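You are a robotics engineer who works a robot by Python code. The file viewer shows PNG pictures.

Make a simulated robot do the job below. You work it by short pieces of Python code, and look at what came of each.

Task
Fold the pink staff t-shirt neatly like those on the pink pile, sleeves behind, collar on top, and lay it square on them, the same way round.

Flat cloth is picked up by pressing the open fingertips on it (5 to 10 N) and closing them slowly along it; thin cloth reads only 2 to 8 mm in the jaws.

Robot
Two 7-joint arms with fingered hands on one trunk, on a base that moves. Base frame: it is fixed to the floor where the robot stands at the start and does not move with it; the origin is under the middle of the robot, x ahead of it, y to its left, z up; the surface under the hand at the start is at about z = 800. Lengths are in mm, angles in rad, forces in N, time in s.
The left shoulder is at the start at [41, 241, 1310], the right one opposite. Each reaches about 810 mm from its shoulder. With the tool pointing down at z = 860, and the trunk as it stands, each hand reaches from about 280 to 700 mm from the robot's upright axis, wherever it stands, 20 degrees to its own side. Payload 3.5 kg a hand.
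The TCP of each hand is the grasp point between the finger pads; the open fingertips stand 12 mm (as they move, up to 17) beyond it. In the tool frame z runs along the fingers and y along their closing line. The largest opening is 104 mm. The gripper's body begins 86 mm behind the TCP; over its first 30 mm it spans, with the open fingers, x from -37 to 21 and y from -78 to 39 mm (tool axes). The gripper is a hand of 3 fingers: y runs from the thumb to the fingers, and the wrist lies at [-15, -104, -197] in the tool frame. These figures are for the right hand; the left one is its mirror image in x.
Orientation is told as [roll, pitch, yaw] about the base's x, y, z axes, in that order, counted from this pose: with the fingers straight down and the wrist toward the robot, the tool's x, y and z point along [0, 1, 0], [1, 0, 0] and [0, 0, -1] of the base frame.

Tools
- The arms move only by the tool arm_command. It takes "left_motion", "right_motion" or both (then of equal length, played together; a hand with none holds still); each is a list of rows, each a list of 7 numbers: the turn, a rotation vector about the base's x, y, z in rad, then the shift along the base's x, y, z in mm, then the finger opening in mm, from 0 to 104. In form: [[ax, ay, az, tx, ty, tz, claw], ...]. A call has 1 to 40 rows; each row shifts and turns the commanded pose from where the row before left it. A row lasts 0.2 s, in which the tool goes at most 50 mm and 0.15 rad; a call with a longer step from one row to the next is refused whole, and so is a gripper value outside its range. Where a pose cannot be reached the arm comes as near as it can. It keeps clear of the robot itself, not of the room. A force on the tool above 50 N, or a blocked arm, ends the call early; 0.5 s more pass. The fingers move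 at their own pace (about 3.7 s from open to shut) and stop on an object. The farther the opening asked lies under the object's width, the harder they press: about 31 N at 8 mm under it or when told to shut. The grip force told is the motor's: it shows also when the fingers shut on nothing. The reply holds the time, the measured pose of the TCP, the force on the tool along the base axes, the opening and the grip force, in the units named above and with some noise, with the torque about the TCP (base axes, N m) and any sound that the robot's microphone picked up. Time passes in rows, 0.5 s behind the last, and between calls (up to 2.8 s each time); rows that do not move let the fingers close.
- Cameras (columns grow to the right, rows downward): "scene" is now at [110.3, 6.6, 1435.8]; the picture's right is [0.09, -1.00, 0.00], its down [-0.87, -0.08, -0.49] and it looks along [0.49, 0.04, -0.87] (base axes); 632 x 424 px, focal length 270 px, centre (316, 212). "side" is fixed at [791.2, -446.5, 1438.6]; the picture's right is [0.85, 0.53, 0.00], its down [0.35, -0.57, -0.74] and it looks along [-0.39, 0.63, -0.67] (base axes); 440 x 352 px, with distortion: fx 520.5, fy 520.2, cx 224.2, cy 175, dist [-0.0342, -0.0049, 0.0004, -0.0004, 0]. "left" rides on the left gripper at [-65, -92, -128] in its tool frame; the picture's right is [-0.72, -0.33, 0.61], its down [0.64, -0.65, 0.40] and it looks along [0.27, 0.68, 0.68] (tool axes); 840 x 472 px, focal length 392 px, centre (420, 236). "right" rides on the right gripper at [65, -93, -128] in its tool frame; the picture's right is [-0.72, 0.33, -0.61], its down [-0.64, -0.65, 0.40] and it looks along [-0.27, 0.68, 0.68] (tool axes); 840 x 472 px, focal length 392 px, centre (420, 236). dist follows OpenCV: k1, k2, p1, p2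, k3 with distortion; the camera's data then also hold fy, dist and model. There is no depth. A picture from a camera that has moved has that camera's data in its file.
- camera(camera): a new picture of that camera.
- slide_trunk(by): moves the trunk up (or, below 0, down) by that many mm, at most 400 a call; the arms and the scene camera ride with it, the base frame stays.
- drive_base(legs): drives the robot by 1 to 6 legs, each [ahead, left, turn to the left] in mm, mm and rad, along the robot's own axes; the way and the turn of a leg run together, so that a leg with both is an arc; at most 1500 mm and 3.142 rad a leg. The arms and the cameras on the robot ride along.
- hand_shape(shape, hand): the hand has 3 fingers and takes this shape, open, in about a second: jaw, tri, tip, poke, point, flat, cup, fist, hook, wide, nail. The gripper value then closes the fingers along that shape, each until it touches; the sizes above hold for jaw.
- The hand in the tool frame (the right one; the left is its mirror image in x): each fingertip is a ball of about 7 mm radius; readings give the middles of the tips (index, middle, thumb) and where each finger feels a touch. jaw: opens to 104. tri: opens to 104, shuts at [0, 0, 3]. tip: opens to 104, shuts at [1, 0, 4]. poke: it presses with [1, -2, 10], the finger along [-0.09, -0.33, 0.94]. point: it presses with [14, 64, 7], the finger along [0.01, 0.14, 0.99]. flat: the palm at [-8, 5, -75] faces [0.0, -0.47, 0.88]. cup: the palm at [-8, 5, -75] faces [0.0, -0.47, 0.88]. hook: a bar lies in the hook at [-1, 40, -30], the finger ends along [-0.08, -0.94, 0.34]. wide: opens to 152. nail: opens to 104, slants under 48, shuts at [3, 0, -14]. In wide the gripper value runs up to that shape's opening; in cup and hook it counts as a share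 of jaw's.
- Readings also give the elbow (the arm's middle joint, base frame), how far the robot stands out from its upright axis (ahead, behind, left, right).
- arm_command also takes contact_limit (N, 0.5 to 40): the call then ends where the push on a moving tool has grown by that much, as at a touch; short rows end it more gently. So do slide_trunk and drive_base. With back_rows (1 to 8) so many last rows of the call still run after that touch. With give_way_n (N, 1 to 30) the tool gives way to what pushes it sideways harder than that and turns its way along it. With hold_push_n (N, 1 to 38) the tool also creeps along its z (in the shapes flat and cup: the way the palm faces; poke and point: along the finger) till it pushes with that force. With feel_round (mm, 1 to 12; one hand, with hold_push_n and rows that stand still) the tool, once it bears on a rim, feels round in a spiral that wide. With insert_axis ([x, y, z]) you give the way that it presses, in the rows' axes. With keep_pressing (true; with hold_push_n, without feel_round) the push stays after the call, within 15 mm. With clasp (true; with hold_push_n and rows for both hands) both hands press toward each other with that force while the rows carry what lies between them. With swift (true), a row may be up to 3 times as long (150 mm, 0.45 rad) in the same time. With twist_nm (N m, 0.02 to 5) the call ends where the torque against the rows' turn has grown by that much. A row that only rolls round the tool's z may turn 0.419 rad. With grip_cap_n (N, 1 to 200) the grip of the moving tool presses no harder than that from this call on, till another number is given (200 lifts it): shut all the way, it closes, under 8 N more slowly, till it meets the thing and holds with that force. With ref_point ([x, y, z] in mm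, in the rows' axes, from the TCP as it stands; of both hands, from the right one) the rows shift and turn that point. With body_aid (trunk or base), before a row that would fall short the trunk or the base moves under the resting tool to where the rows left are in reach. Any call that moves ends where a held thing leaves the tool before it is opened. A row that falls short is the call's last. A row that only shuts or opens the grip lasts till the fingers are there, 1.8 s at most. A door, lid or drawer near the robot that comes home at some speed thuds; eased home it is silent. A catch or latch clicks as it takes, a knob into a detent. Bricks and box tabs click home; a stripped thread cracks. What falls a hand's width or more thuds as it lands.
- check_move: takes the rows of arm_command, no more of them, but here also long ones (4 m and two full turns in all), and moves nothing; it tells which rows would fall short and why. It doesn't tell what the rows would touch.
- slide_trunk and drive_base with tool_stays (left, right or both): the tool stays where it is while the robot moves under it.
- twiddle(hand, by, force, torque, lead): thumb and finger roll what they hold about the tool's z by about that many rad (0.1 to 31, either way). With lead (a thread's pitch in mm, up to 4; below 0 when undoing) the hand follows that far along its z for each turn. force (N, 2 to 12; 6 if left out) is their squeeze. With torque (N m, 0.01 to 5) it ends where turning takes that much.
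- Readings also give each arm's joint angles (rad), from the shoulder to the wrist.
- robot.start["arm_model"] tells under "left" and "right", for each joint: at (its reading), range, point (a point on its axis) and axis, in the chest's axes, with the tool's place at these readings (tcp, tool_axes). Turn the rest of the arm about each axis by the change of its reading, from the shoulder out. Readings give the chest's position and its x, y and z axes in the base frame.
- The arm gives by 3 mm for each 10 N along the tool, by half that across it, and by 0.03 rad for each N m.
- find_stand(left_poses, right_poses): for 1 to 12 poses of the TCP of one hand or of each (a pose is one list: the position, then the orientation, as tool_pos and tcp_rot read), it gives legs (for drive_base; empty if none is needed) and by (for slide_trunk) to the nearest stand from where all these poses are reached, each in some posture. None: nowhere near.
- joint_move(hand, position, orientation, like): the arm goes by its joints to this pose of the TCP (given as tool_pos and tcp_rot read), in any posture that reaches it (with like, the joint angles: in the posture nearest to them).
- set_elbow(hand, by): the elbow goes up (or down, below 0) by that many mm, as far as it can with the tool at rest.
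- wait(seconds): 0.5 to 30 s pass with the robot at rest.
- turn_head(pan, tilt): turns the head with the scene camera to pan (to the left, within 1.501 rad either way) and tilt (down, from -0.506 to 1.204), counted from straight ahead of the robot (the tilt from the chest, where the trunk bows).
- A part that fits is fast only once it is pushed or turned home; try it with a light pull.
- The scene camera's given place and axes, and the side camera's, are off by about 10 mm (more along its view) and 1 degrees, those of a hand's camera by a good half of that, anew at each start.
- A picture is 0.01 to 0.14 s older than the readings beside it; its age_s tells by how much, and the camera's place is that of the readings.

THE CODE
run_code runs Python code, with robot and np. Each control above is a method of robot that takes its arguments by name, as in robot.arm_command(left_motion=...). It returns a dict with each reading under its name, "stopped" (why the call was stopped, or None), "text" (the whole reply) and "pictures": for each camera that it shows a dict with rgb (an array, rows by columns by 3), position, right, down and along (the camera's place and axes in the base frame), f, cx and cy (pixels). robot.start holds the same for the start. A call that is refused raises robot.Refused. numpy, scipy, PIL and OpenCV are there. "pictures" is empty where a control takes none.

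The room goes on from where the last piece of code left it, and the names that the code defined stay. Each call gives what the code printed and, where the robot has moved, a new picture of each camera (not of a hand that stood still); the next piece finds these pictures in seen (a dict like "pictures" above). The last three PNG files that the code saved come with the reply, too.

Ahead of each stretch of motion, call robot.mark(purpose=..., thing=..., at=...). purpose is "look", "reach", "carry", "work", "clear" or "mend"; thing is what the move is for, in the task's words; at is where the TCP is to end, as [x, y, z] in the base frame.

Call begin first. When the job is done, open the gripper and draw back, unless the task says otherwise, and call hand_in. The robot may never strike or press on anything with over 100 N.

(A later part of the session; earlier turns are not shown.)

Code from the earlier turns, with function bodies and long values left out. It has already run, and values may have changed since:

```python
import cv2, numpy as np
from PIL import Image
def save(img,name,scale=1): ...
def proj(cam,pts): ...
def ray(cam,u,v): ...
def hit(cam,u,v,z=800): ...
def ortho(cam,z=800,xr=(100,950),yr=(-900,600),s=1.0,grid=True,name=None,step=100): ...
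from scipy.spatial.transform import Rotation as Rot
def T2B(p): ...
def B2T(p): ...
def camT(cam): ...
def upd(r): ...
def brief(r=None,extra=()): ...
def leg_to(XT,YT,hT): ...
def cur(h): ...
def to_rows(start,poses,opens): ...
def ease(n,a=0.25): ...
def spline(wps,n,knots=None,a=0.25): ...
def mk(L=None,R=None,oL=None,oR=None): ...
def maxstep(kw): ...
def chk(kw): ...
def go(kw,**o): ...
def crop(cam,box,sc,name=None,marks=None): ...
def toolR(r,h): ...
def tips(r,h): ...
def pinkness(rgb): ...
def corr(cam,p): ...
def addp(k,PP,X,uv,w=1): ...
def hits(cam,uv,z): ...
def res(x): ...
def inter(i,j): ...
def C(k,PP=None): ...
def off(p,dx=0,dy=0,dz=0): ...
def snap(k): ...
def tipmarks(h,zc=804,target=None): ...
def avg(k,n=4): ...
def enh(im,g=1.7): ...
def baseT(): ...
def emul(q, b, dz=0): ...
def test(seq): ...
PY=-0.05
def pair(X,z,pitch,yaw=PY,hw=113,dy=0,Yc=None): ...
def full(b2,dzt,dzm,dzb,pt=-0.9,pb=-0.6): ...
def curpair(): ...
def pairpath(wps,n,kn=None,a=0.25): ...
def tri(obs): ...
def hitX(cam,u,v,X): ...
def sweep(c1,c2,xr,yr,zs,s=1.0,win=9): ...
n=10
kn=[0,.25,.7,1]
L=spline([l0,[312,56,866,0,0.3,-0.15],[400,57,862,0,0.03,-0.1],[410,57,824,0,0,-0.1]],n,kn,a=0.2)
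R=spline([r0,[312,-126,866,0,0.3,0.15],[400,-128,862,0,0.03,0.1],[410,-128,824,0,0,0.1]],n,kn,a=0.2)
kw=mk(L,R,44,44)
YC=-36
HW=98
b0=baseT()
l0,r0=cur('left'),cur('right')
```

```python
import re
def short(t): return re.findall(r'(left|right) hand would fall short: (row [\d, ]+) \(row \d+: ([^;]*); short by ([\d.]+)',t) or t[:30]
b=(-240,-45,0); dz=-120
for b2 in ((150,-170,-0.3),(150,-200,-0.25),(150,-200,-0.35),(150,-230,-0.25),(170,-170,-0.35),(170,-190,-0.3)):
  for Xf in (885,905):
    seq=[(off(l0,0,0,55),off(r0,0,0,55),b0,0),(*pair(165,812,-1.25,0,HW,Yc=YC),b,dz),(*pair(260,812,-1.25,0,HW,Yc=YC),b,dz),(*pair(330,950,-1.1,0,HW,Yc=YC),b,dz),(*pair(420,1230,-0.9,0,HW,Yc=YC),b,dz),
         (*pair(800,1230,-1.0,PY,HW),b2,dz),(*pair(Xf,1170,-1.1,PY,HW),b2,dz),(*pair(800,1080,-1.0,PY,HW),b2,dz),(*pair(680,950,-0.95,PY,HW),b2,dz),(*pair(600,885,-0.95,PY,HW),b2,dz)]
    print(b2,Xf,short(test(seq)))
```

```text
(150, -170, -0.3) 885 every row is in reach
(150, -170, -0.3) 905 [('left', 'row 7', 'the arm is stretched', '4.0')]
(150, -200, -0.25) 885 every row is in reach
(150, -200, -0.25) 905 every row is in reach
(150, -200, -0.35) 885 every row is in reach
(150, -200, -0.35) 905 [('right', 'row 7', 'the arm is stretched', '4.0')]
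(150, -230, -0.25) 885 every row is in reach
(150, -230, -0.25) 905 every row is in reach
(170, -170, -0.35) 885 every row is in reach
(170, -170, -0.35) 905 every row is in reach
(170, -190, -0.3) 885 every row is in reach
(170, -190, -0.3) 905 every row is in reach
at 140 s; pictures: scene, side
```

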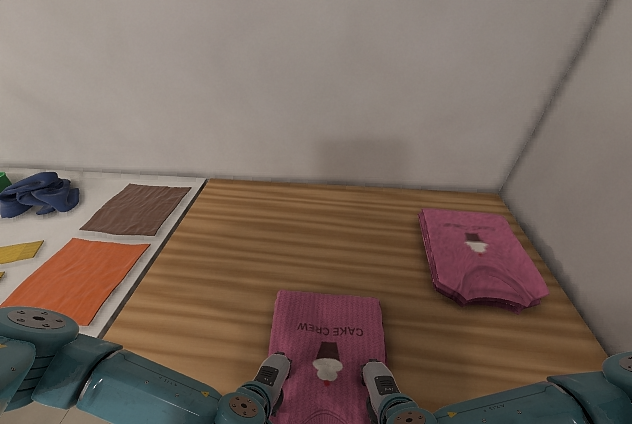

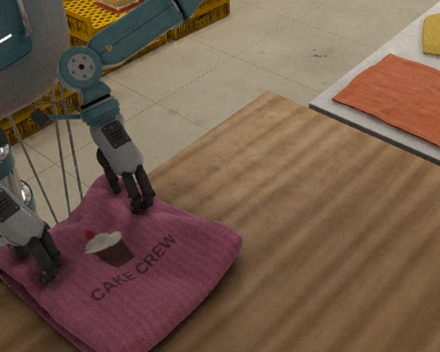

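```python
robot.mark(purpose='reach',thing='pink staff t-shirt',at=list(T2B([260,YC-HW,812])))
l0,r0=cur('left'),cur('right')
kw=mk(spline([l0,off(l0,0,2,60)],4),spline([r0,off(r0,0,-2,58)],4),80,80)
go(kw)
r=upd(robot.drive_base(legs=[leg_to(-240,-42,0)])); brief()
if r['stopped'] is None:
    r=upd(robot.slide_trunk(by=-120)); brief()
    l0,r0=cur('left'),cur('right')
    gl,gr=pair(150,812,-1.25,0,HW,Yc=YC)
    kw=mk(spline([l0,gl],12,a=0.2),spline([r0,gr],12,a=0.2),96,96)
    cs=snap('scene'); Image.fromarray(enh(crop(cs,(240,200,430,360),6))).save('b.png')
    if chk(kw):
        r=go(kw); print(r['stands out'])
```

```text
t 141.7 stopped None
left T [321.3  59.  879.9] rot [ 0.002 -0.002 -0.103] F [0.0, 0.0, -0.4] open 80.6 grip 0.1 elbowT [ 264.  353. 1142.]
right T [ 321.8 -129.8  880.3] rot [0.005 0.003 0.101] F [-0.6, 0.5, -0.4] open 81.0 grip 0.1 elbowT [ 278. -424. 1135.]
baseT [ 30.5 -51.8] -0.014 chest [  51.  -52. 1312.]
t 144.0 stopped None
left T [ 50.3  72.3 879.8] rot [ 0.002 -0.002 -0.088] F [0.2, -0.1, 0.1] open 80.4 grip 0.1 elbowT [ -11.  365. 1142.]
right T [  53.2 -116.3  880.3] rot [0.005 0.002 0.115] F [-0.2, 1.1, 0.2] open 81.0 grip 0.1 elbowT [  14. -411. 1135.]
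baseT [-236.5  -42.7] 0.006 chest [-218.  -43. 1312.]
t 146.0 stopped None
left T [ 50.3  72.7 760.5] rot [ 0.003  0.002 -0.088] F [-0.5, -0.1, -0.3] open 80.4 grip 0.0 elbowT [-151.  357.  933.]
right T [  52.8 -116.7  761.2] rot [0.005 0.007 0.117] F [-1.3, 0.7, 0.5] open 81.0 grip 0.2 elbowT [-136. -406.  915.]
baseT [-237.   -42.8] 0.006 chest [-190.  -43. 1192.]
{'left_motion': (np.float64(11.7), np.float64(0.13), 12), 'right_motion': (np.float64(11.5), np.float64(0.131), 12)} right hand would fall short: row 3, 4, 5, 6, 7, 8, 9, 10, 11 (row 3: the arm would meet the robot's body; short by 12.0 mm and 0.122 rad; another posture of the arm reaches the last pose; with body_aid the robot looks for a place from which the rows are in reach)
at 146 s; pictures: scene, right, left, side, b.png
```

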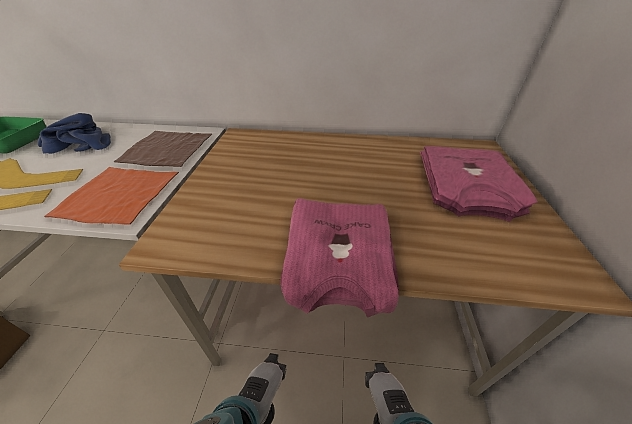

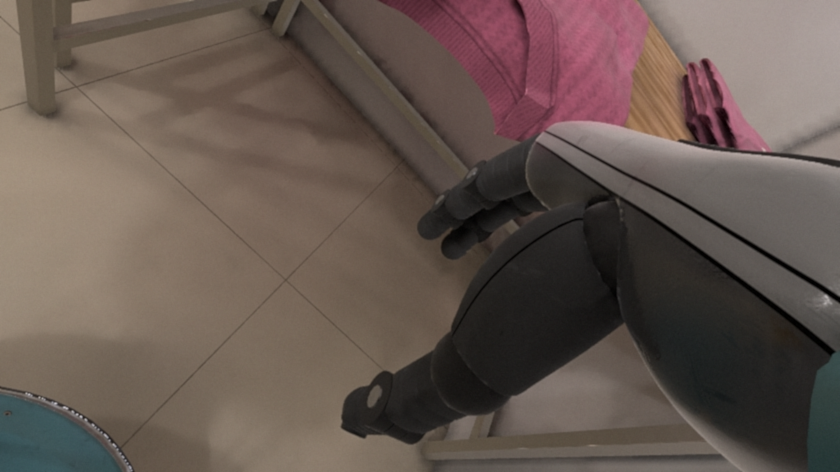

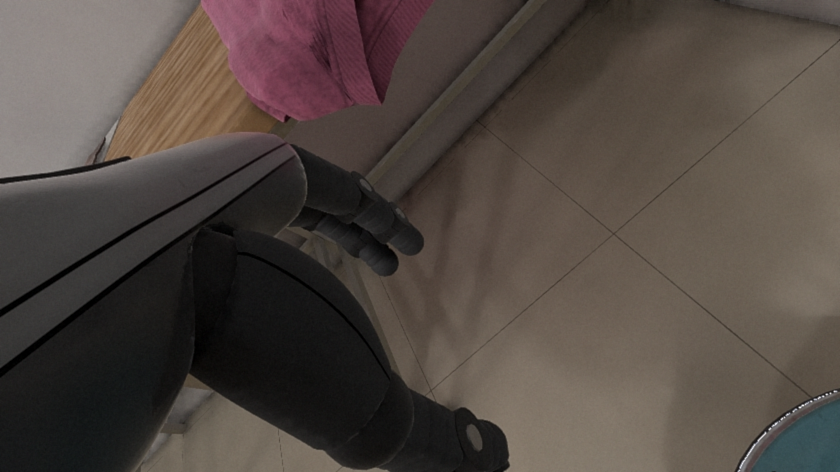

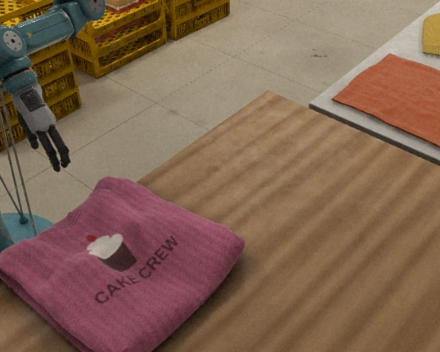

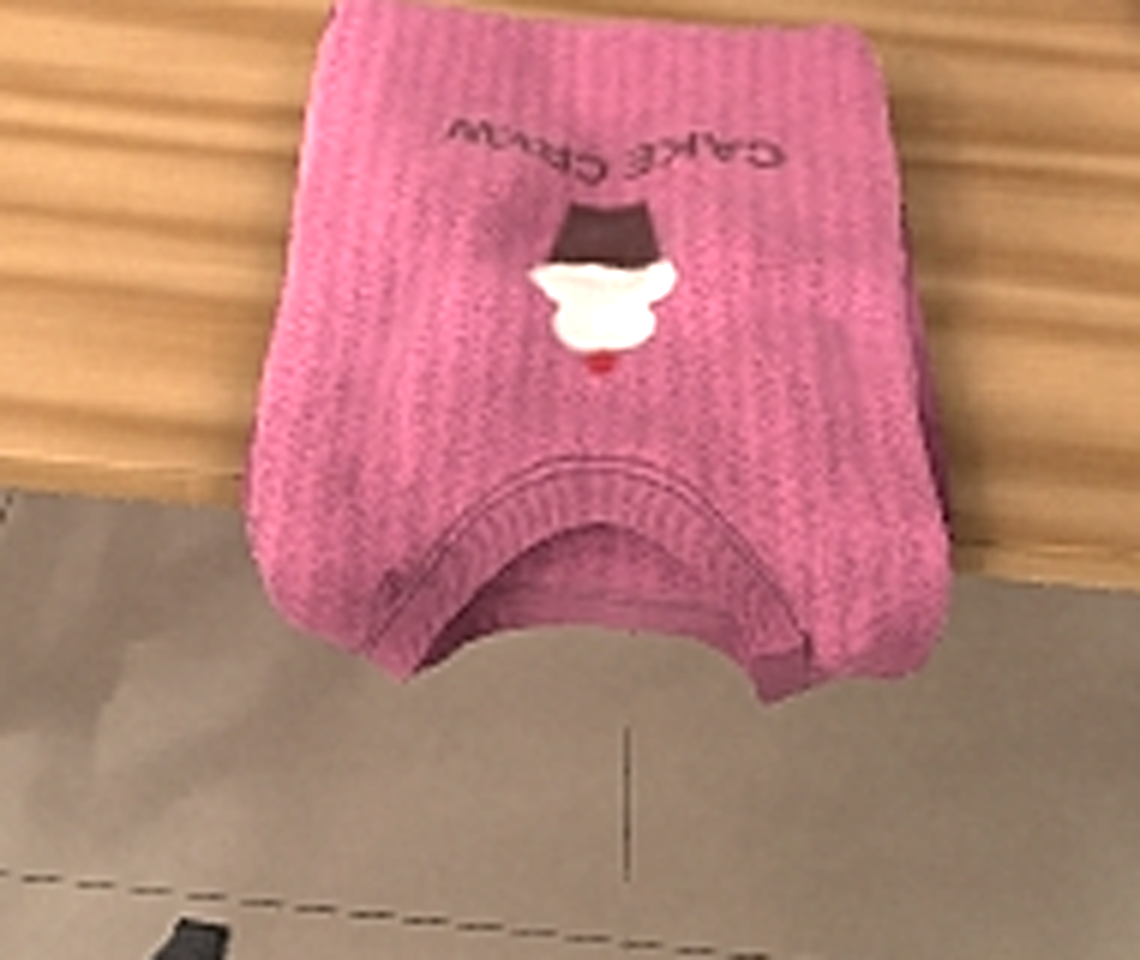

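```python
P18=dict(seen)
l0,r0=cur('left'),cur('right')
ok=False
for ya,wid in ((0.1,10),(0.2,20),(0.3,30)):
    gl,gr=pair(158,800,-1.25,0,HW,Yc=YC); gl[5]=-ya/2; gr[5]=ya/2
    L=spline([l0,[112,YC+HW+wid,772,0,-0.25,-ya],[140,YC+HW+wid,788,0,-0.75,-ya],gl],13,[0,.3,.65,1],a=0.2)
    R=spline([r0,[112,YC-HW-wid,772,0,-0.25,ya],[140,YC-HW-wid,788,0,-0.75,ya],gr],13,[0,.3,.65,1],a=0.2)
    kw=mk(L,R,96,96)
    if chk(kw): ok=True; break
if ok:
    r=go(kw); print(r['stands out'],ya)
```

```text
{'left_motion': (np.float64(21.1), np.float64(0.147), 13), 'right_motion': (np.float64(22.7), np.float64(0.146), 13)} every row is in reach
t 148.9 stopped None
left T [157.3  61.7 799.2] rot [-0.009 -1.253 -0.044] F [0.2, 0.7, -0.7] open 94.6 grip 0.1 elbowT [-157.  307.  907.]
right T [ 158.1 -133.2  798.9] rot [ 0.004 -1.257  0.049] F [-1.5, -1.9, -1.5] open 96.4 grip 0.1 elbowT [-146. -384.  905.]
baseT [-236.9  -42.8] 0.006 chest [-189.  -43. 1192.]
[430.0, 240.0, 420.0, 410.0] 0.1
at 149 s; pictures: scene, right, left, side
```

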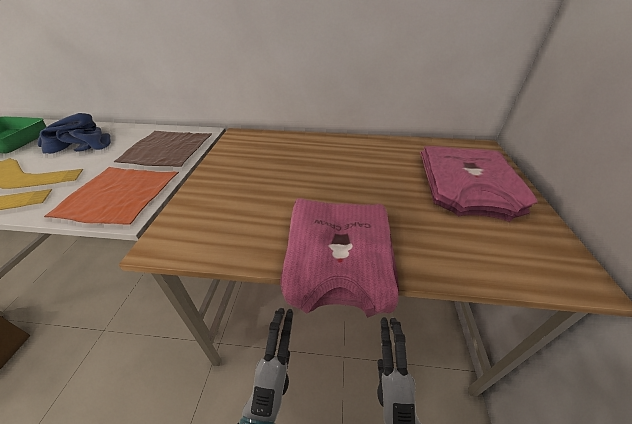

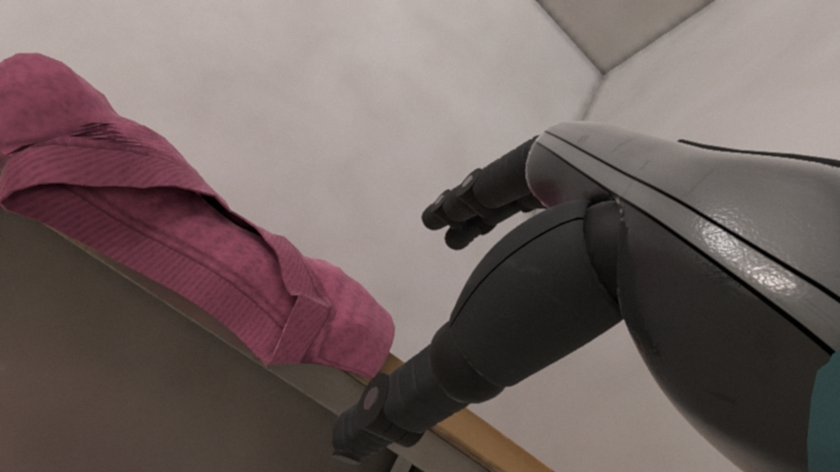

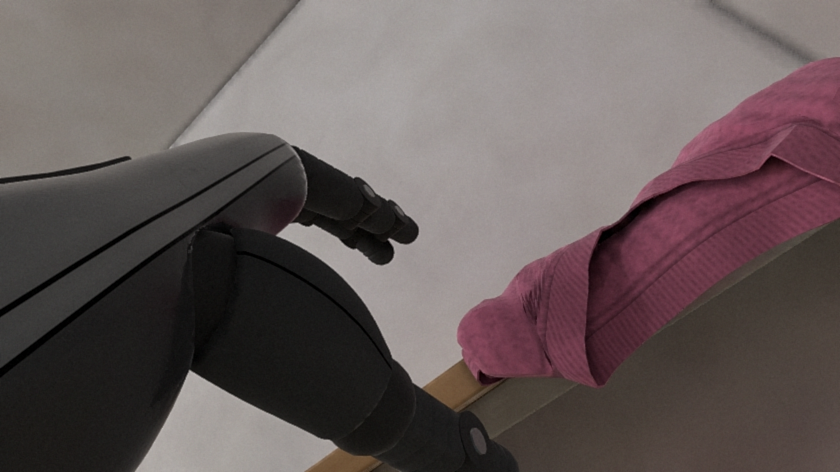

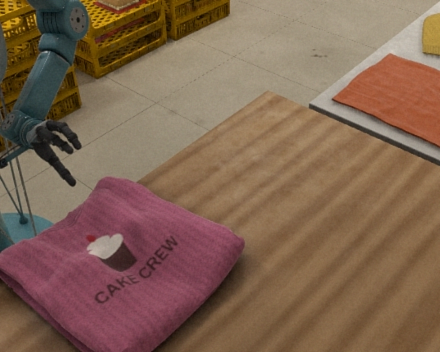

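```python
P19=dict(seen)
cl=avg('left',3); cr=avg('right',3); cs=avg('scene',3)
print('Ltip',tri([(cl,(601,385)),(cs,(307.5,313.7))]).round(),'Rtip',tri([(cr,(268,364)),(cs,(367.5,317))]).round())
print(cl['position'].round(),cr['position'].round())
for X in (235,250,265): print(X,'L',[hitX(cl,*uv,X).round() for uv in ((555,376),(500,378),(482,384),(458,335))],'R',[hitX(cr,*uv,X).round() for uv in ((320,364),(350,372),(370,381),(395,330))])
for c,pts in ((cl,((422,388),(460,410))),(cr,((388,352),(470,408),(440,424),(430,430)))):
    print([ (hit(c,*uv,z=801).round(),hitX(c,*uv,278).round()) for uv in pts])
Image.fromarray(enh(crop(cl,(400,200,700,460),4),2)).save('a.png')
Image.fromarray(enh(crop(cr,(170,200,470,460),4),2)).save('b.png')
ortho(cs,z=803,xr=(150,650),yr=(-300,220),s=2,step=50,name='o_scene.png');
```

```text
Ltip [236.  30. 743.] Rtip [ 239. -109.  748.]
[ 11.   7. 759.] [  1. -77. 748.]
235 L [array([235.,  46., 758.]), array([235.,  71., 772.]), array([235.,  82., 775.]), array([235.,  79., 804.])] R [array([ 235., -132.,  763.]), array([ 235., -149.,  768.]), array([ 235., -163.,  770.]), array([ 235., -160.,  803.])]
250 L [array([250.,  48., 758.]), array([250.,  76., 773.]), array([250.,  87., 776.]), array([250.,  83., 807.])] R [array([ 250., -135.,  764.]), array([ 250., -154.,  769.]), array([ 250., -168.,  772.]), array([ 250., -165.,  807.])]
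265 L [array([265.,  51., 758.]), array([265.,  80., 774.]), array([265.,  92., 777.]), array([265.,  88., 810.])] R [array([ 265., -139.,  765.]), array([ 265., -159.,  771.]), array([ 265., -174.,  773.]), array([ 265., -170.,  811.])]
[(array([299., 146., 801.]), array([278., 136., 798.])), (array([863., 365., 801.]), array([278., 119., 772.]))]
[(array([ 296., -186.,  801.]), array([ 278., -179.,  798.])), (array([ 286., -266.,  801.]), array([ 278., -261.,  800.])), (array([ 504., -379.,  801.]), array([ 278., -243.,  777.])), (array([ 674., -469.,  801.]), array([ 278., -238.,  770.]))]
at 149 s; pictures: a.png, b.png, o_scene.png
```

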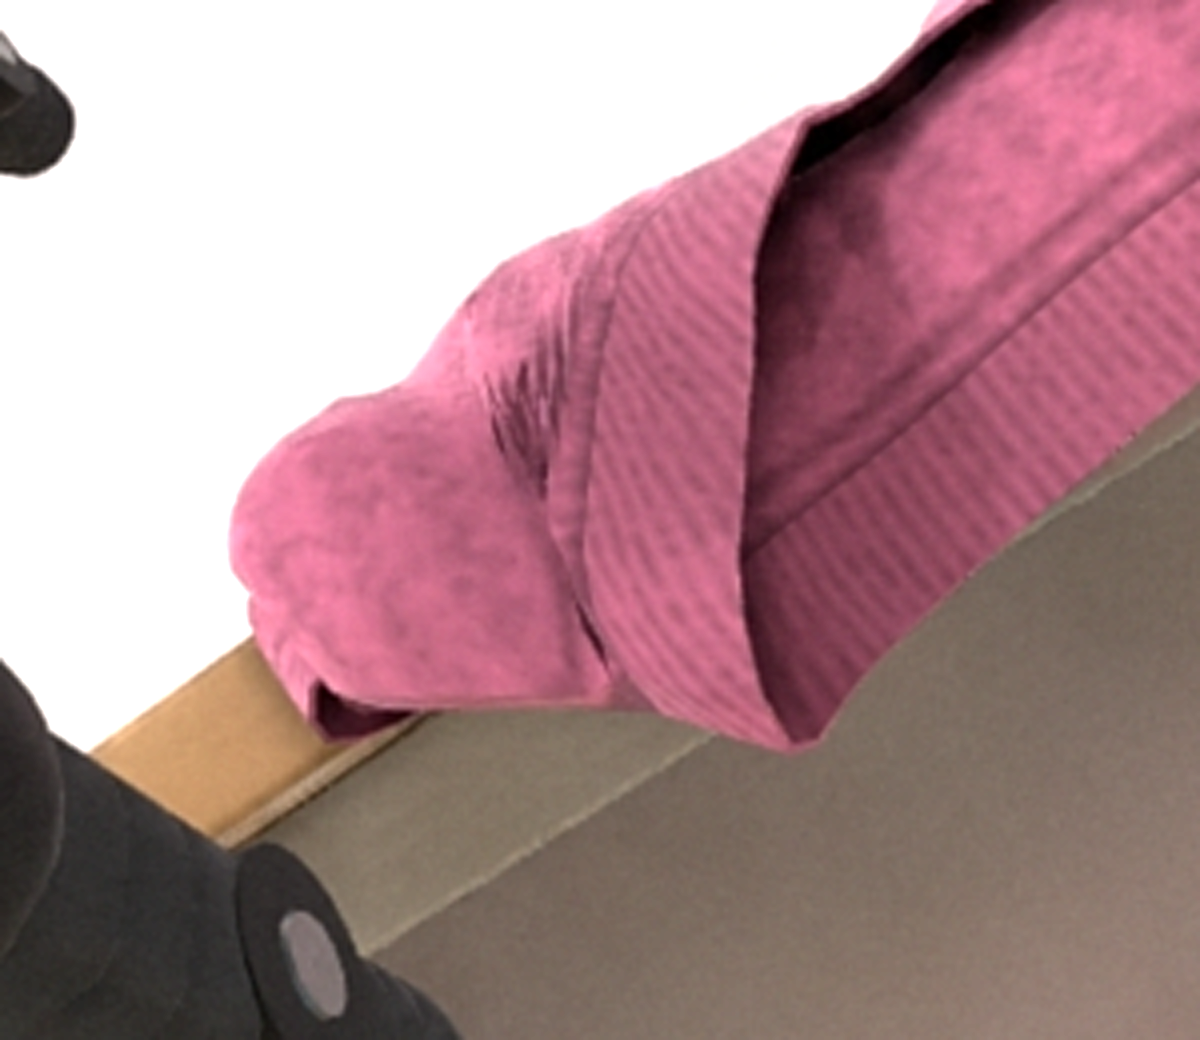

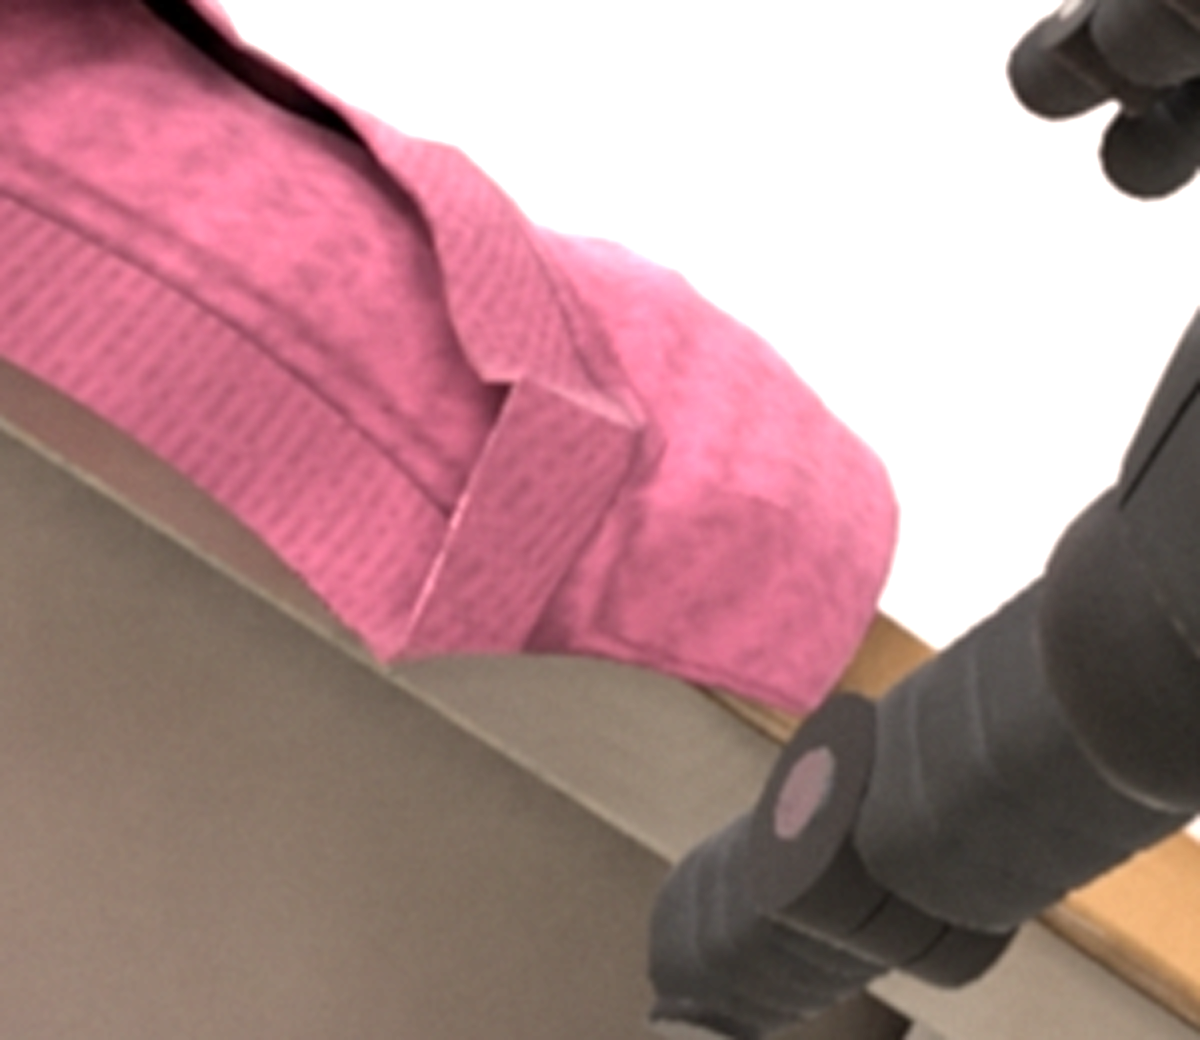

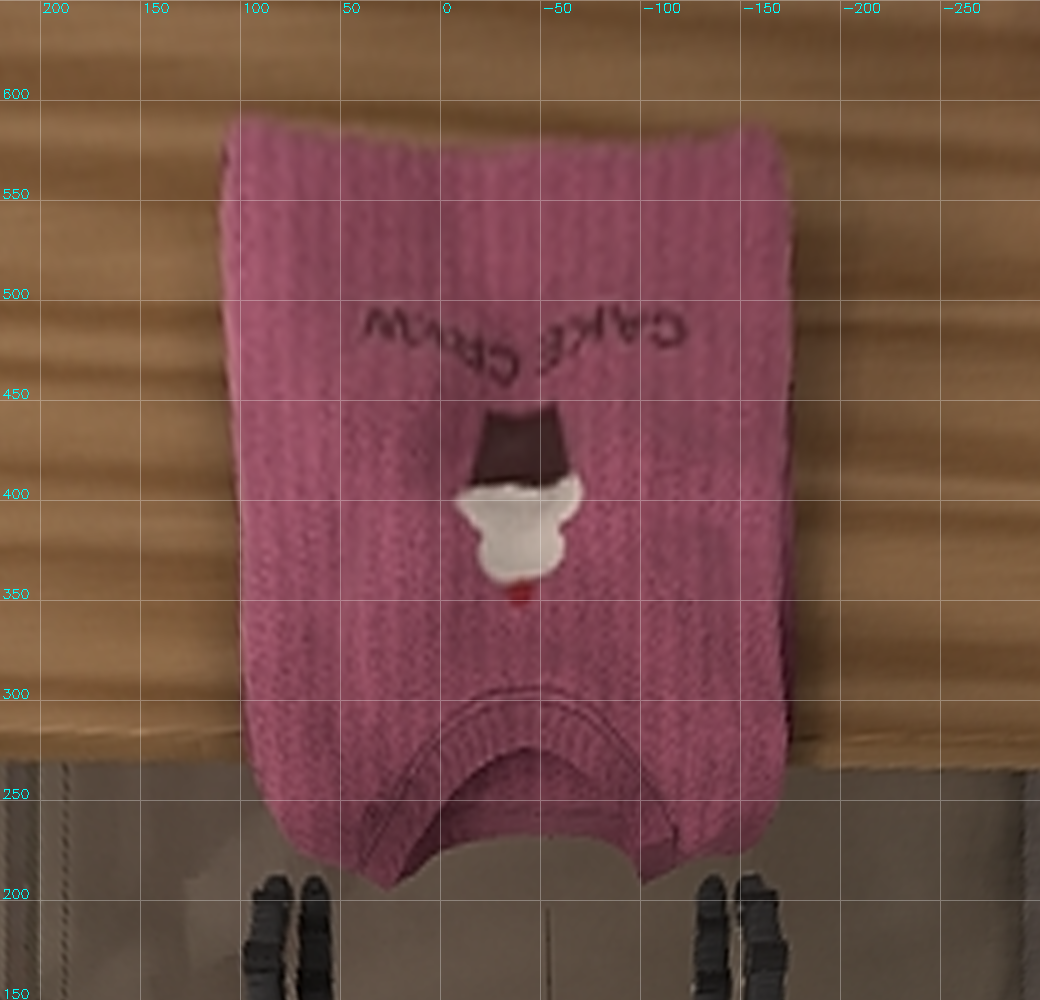

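```python
YC=-37
l0,r0=cur('left'),cur('right')
m1=pair(205,797,-1.42,0,HW,Yc=YC); m2=pair(266,798,-1.5,0,HW,Yc=YC)
kw=mk(spline([l0,m1[0],m2[0]],8),spline([r0,m1[1],m2[1]],8),96,96)
if chk(kw):
    r=go(kw)
    t=[np.round(B2T(q)) for q in tips(r,'left')]+[np.round(B2T(q)) for q in tips(r,'right')]; print(t)
```

```text
{'left_motion': (np.float64(21.0), np.float64(0.059), 8), 'right_motion': (np.float64(20.9), np.float64(0.058), 8)} every row is in reach
t 150.9 stopped None
left T [266.9  60.7 798.1] rot [ 0.072 -1.497 -0.07 ] F [0.2, 0.8, -0.3] open 94.6 grip 0.0 elbowT [-73. 223. 904.]
right T [ 266.7 -135.4  798.4] rot [-0.03  -1.497  0.031] F [-1.7, -1.0, -0.9] open 96.4 grip 0.1 elbowT [ -67. -302.  905.]
baseT [-237.   -42.8] 0.006 chest [-189.  -43. 1192.]
[array([274.,  54., 853.]), array([275.,  71., 853.]), array([265.,  61., 742.]), array([ 275., -130.,  853.]), array([ 275., -145.,  853.]), array([ 265., -135.,  743.])]
at 151 s; pictures: scene, right, left, side
```

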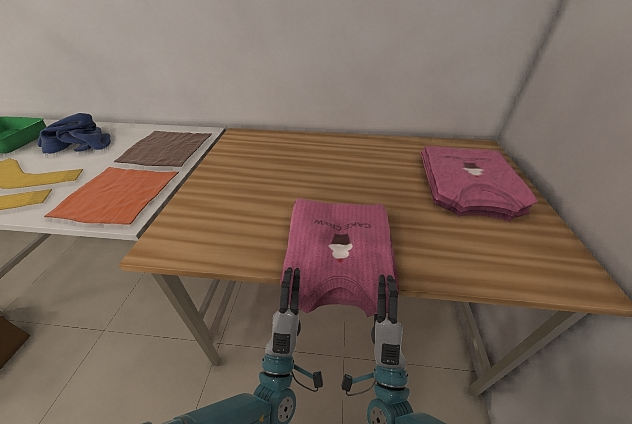

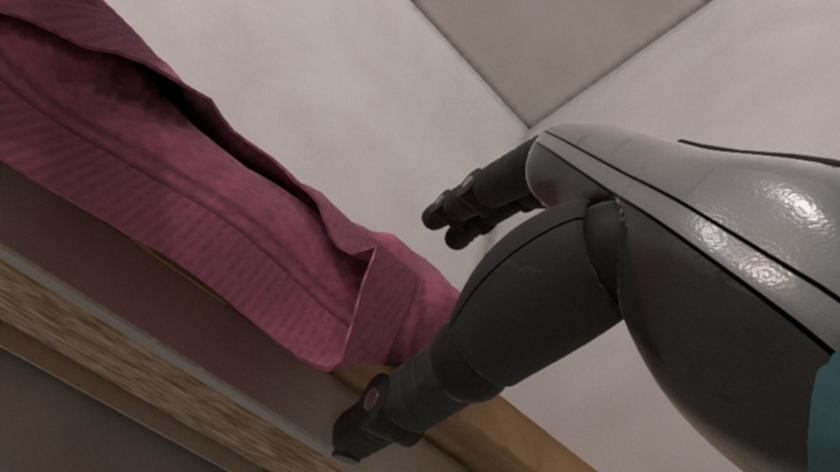

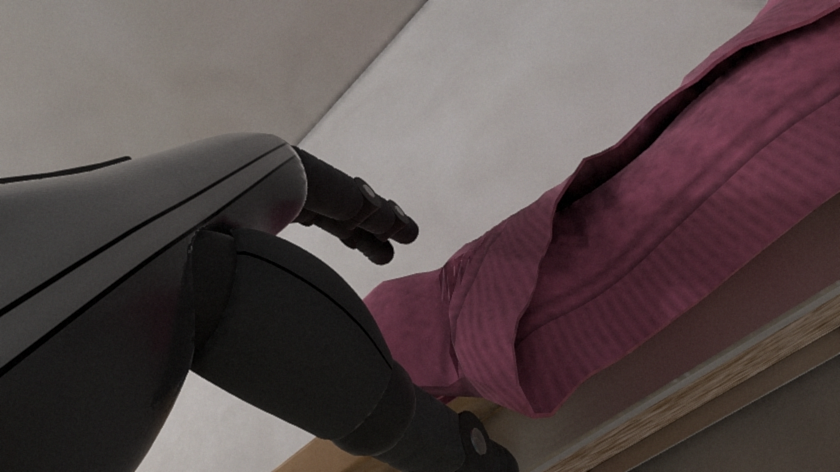

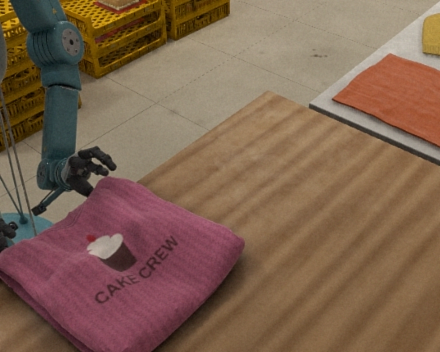

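```python
ops=list(np.linspace(90,0,17))+[0,0]
rows=[[0,0,0,0,0,(1.6 if i<10 else 0),float(o)] for i,o in enumerate(ops)]
r=go(dict(left_motion=rows,right_motion=rows))
print(r['left_fingertips'],r['right_fingertips'])
Image.fromarray(enh(crop(snap('side'),(0,120,260,352),4))).save('a.png')
```

```text
t 156.4 stopped None
left T [267.   60.7 814.1] rot [ 0.08  -1.497 -0.079] F [1.1, 0.7, -1.0] open 8.6 grip 31.3 elbowT [-76. 239. 905.]
right T [ 265.9 -134.9  813.8] rot [-0.033 -1.497  0.035] F [-2.4, -1.0, -1.7] open 9.5 grip 30.6 elbowT [ -70. -318.  905.]
baseT [-236.9  -42.8] 0.006 chest [-189.  -43. 1192.]
[[-6.2, 12.1, 3.9], [10.0, 12.3, 2.7], [-2.0, -5.1, 0.9]] [[2.7, 11.4, 3.1], [-10.9, 11.3, 3.2], [1.3, -6.9, 1.3]]
at 157 s; pictures: scene, right, left, side, a.png
```

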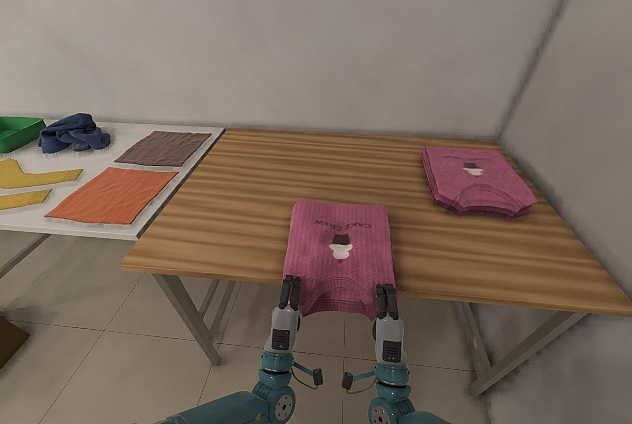

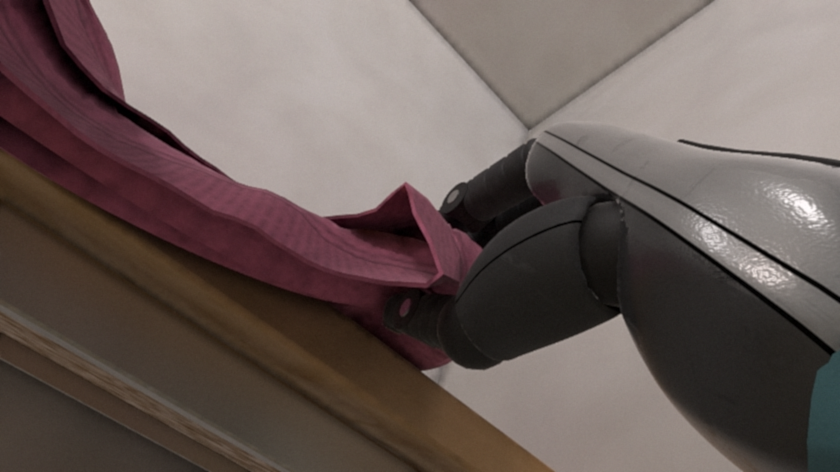

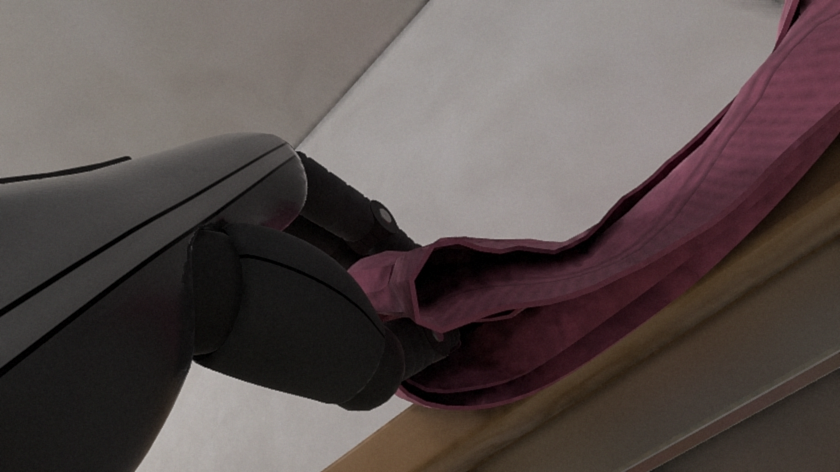

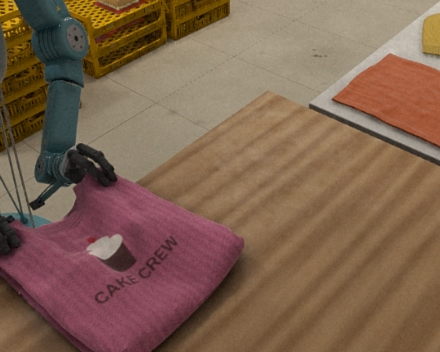

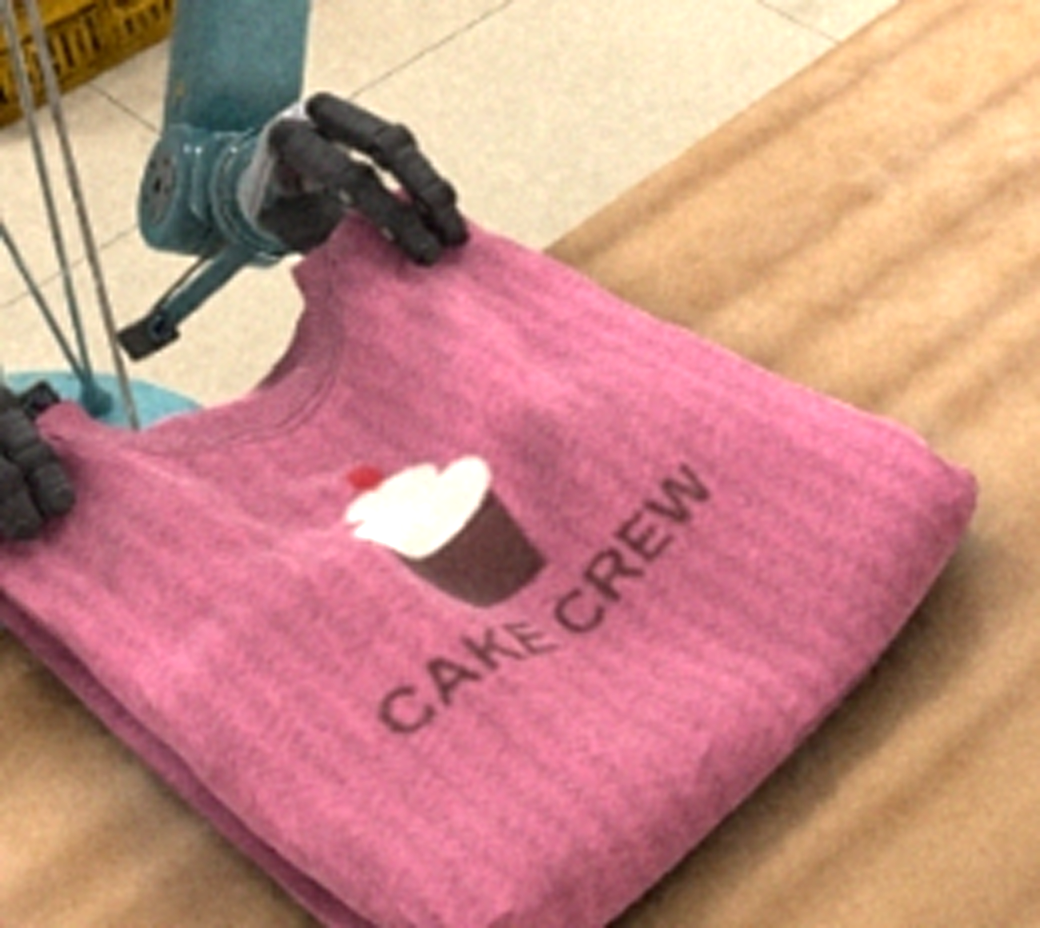

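```python
P20=dict(seen)
cl=avg('left',5); cr=avg('right',5)
def gam(im,g=0.55): return (255*(im/255.0)**g).astype(np.uint8)
Image.fromarray(gam(enh(crop(cl,(340,180,760,440),3.5),1.5))).save('a.png')
Image.fromarray(gam(enh(crop(cr,(100,140,520,400),3.5),1.5))).save('b.png')
```

```text
at 158 s; pictures: a.png, b.png
```

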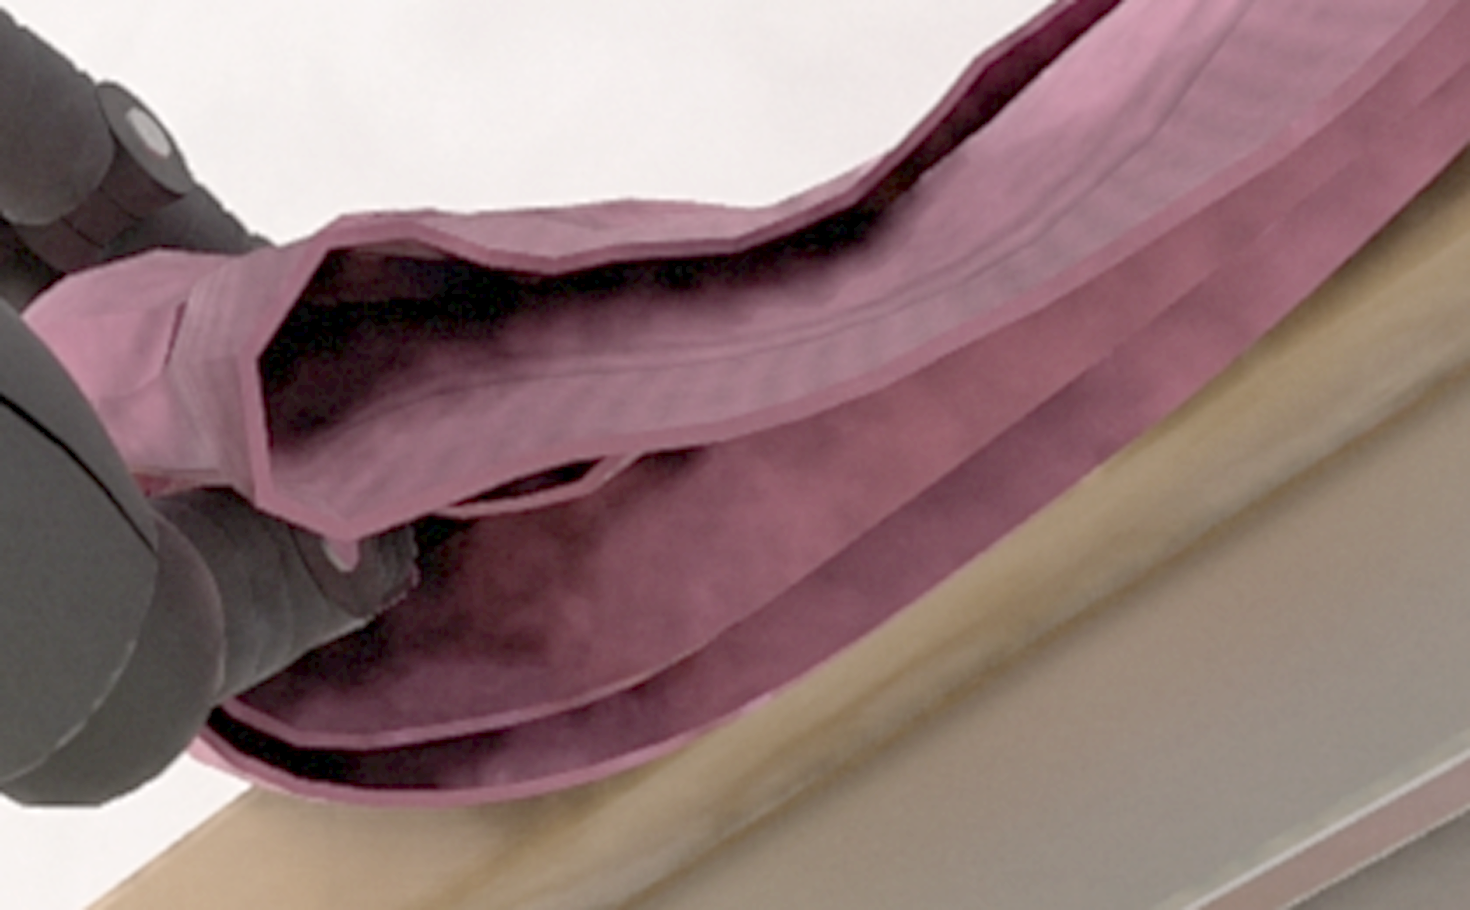

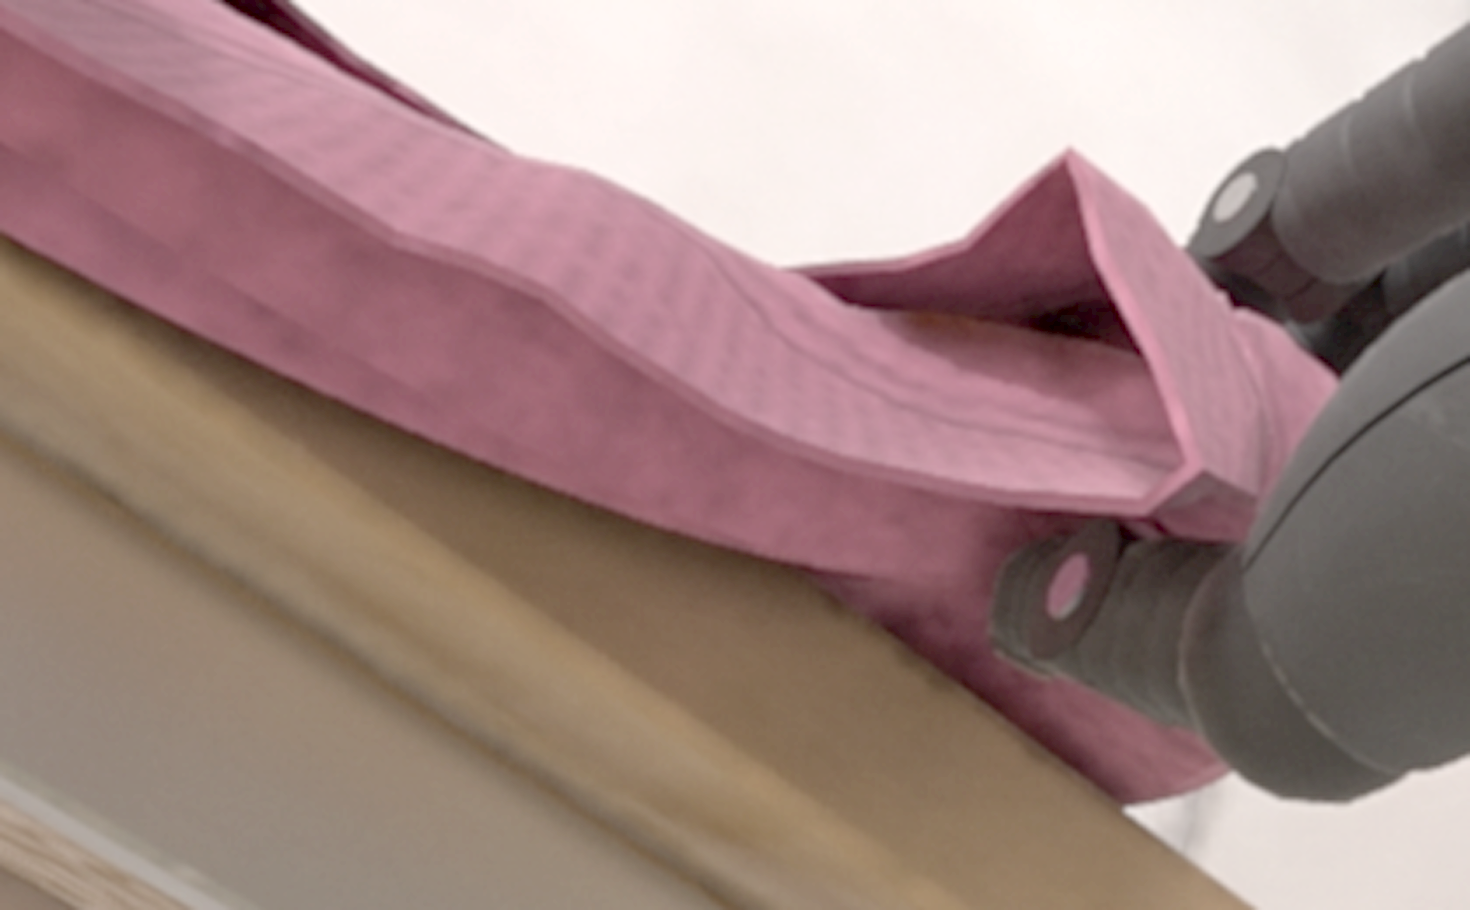

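```python
def curpair():
    l,r_=cur('left'),cur('right'); c=(l[:3]+r_[:3])/2; d=l[:2]-r_[:2]; yaw=np.arctan2(d[1],d[0])-np.pi/2
    ps=[]
    for q in (l,r_):
        zt=Rot.from_euler('z',-yaw).apply(Rot.from_euler('xyz',q[3:]).apply([0,0,-1])); ps.append(np.arctan2(-zt[0],-zt[2]))
    return np.array([c[0],c[1],c[2],np.mean(ps),yaw,np.linalg.norm(d)/2])
brief(); print(curpair().round(3))
L,R=pairpath([[275,YC,860,-1.42,0,HW],[305,YC,935,-1.25,0,HW]],7)
kw=mk(L,R,0,0)
if chk(kw):
    robot.mark(purpose='carry',thing='pink staff t-shirt',at=list(T2B([600,-558,885])))
    r=go(kw)
    Image.fromarray(gam(enh(crop(snap('left'),(340,140,840,472),2.5),1.5))).save('a.png')
    Image.fromarray(enh(crop(snap('scene'),(240,170,440,340),5))).save('b.png')
```

```text
t 156.4 stopped None
left T [267.   60.7 814.1] rot [ 0.08  -1.497 -0.079] F [1.1, 0.7, -1.0] open 8.6 grip 31.3 elbowT [-76. 239. 905.]
right T [ 265.9 -134.9  813.8] rot [-0.033 -1.497  0.035] F [-2.4, -1.0, -1.7] open 9.5 grip 30.6 elbowT [ -70. -318.  905.]
baseT [-236.9  -42.8] 0.006 chest [-189.  -43. 1192.]
[ 2.66429e+02 -3.70680e+01  8.13950e+02 -1.49700e+00 -5.00000e-03  9.77990e+01]
{'left_motion': (np.float64(24.2), np.float64(0.05), 7), 'right_motion': (np.float64(24.3), np.float64(0.05), 7)} every row is in reach
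t 159.5 stopped None
left T [304.8  61.  935.5] rot [-0.005 -1.258  0.007] F [0.4, 0.1, -1.1] open 6.5 grip 30.6 elbowT [-82. 300. 919.]
right T [ 305.  -135.6  935. ] rot [ 0.007 -1.255 -0.007] F [-0.9, -0.9, -2.1] open 8.4 grip 31.0 elbowT [ -72. -381.  920.]
baseT [-237.   -42.7] 0.006 chest [-189.  -43. 1192.]
at 160 s; pictures: scene, right, left, side, a.png, b.png
```

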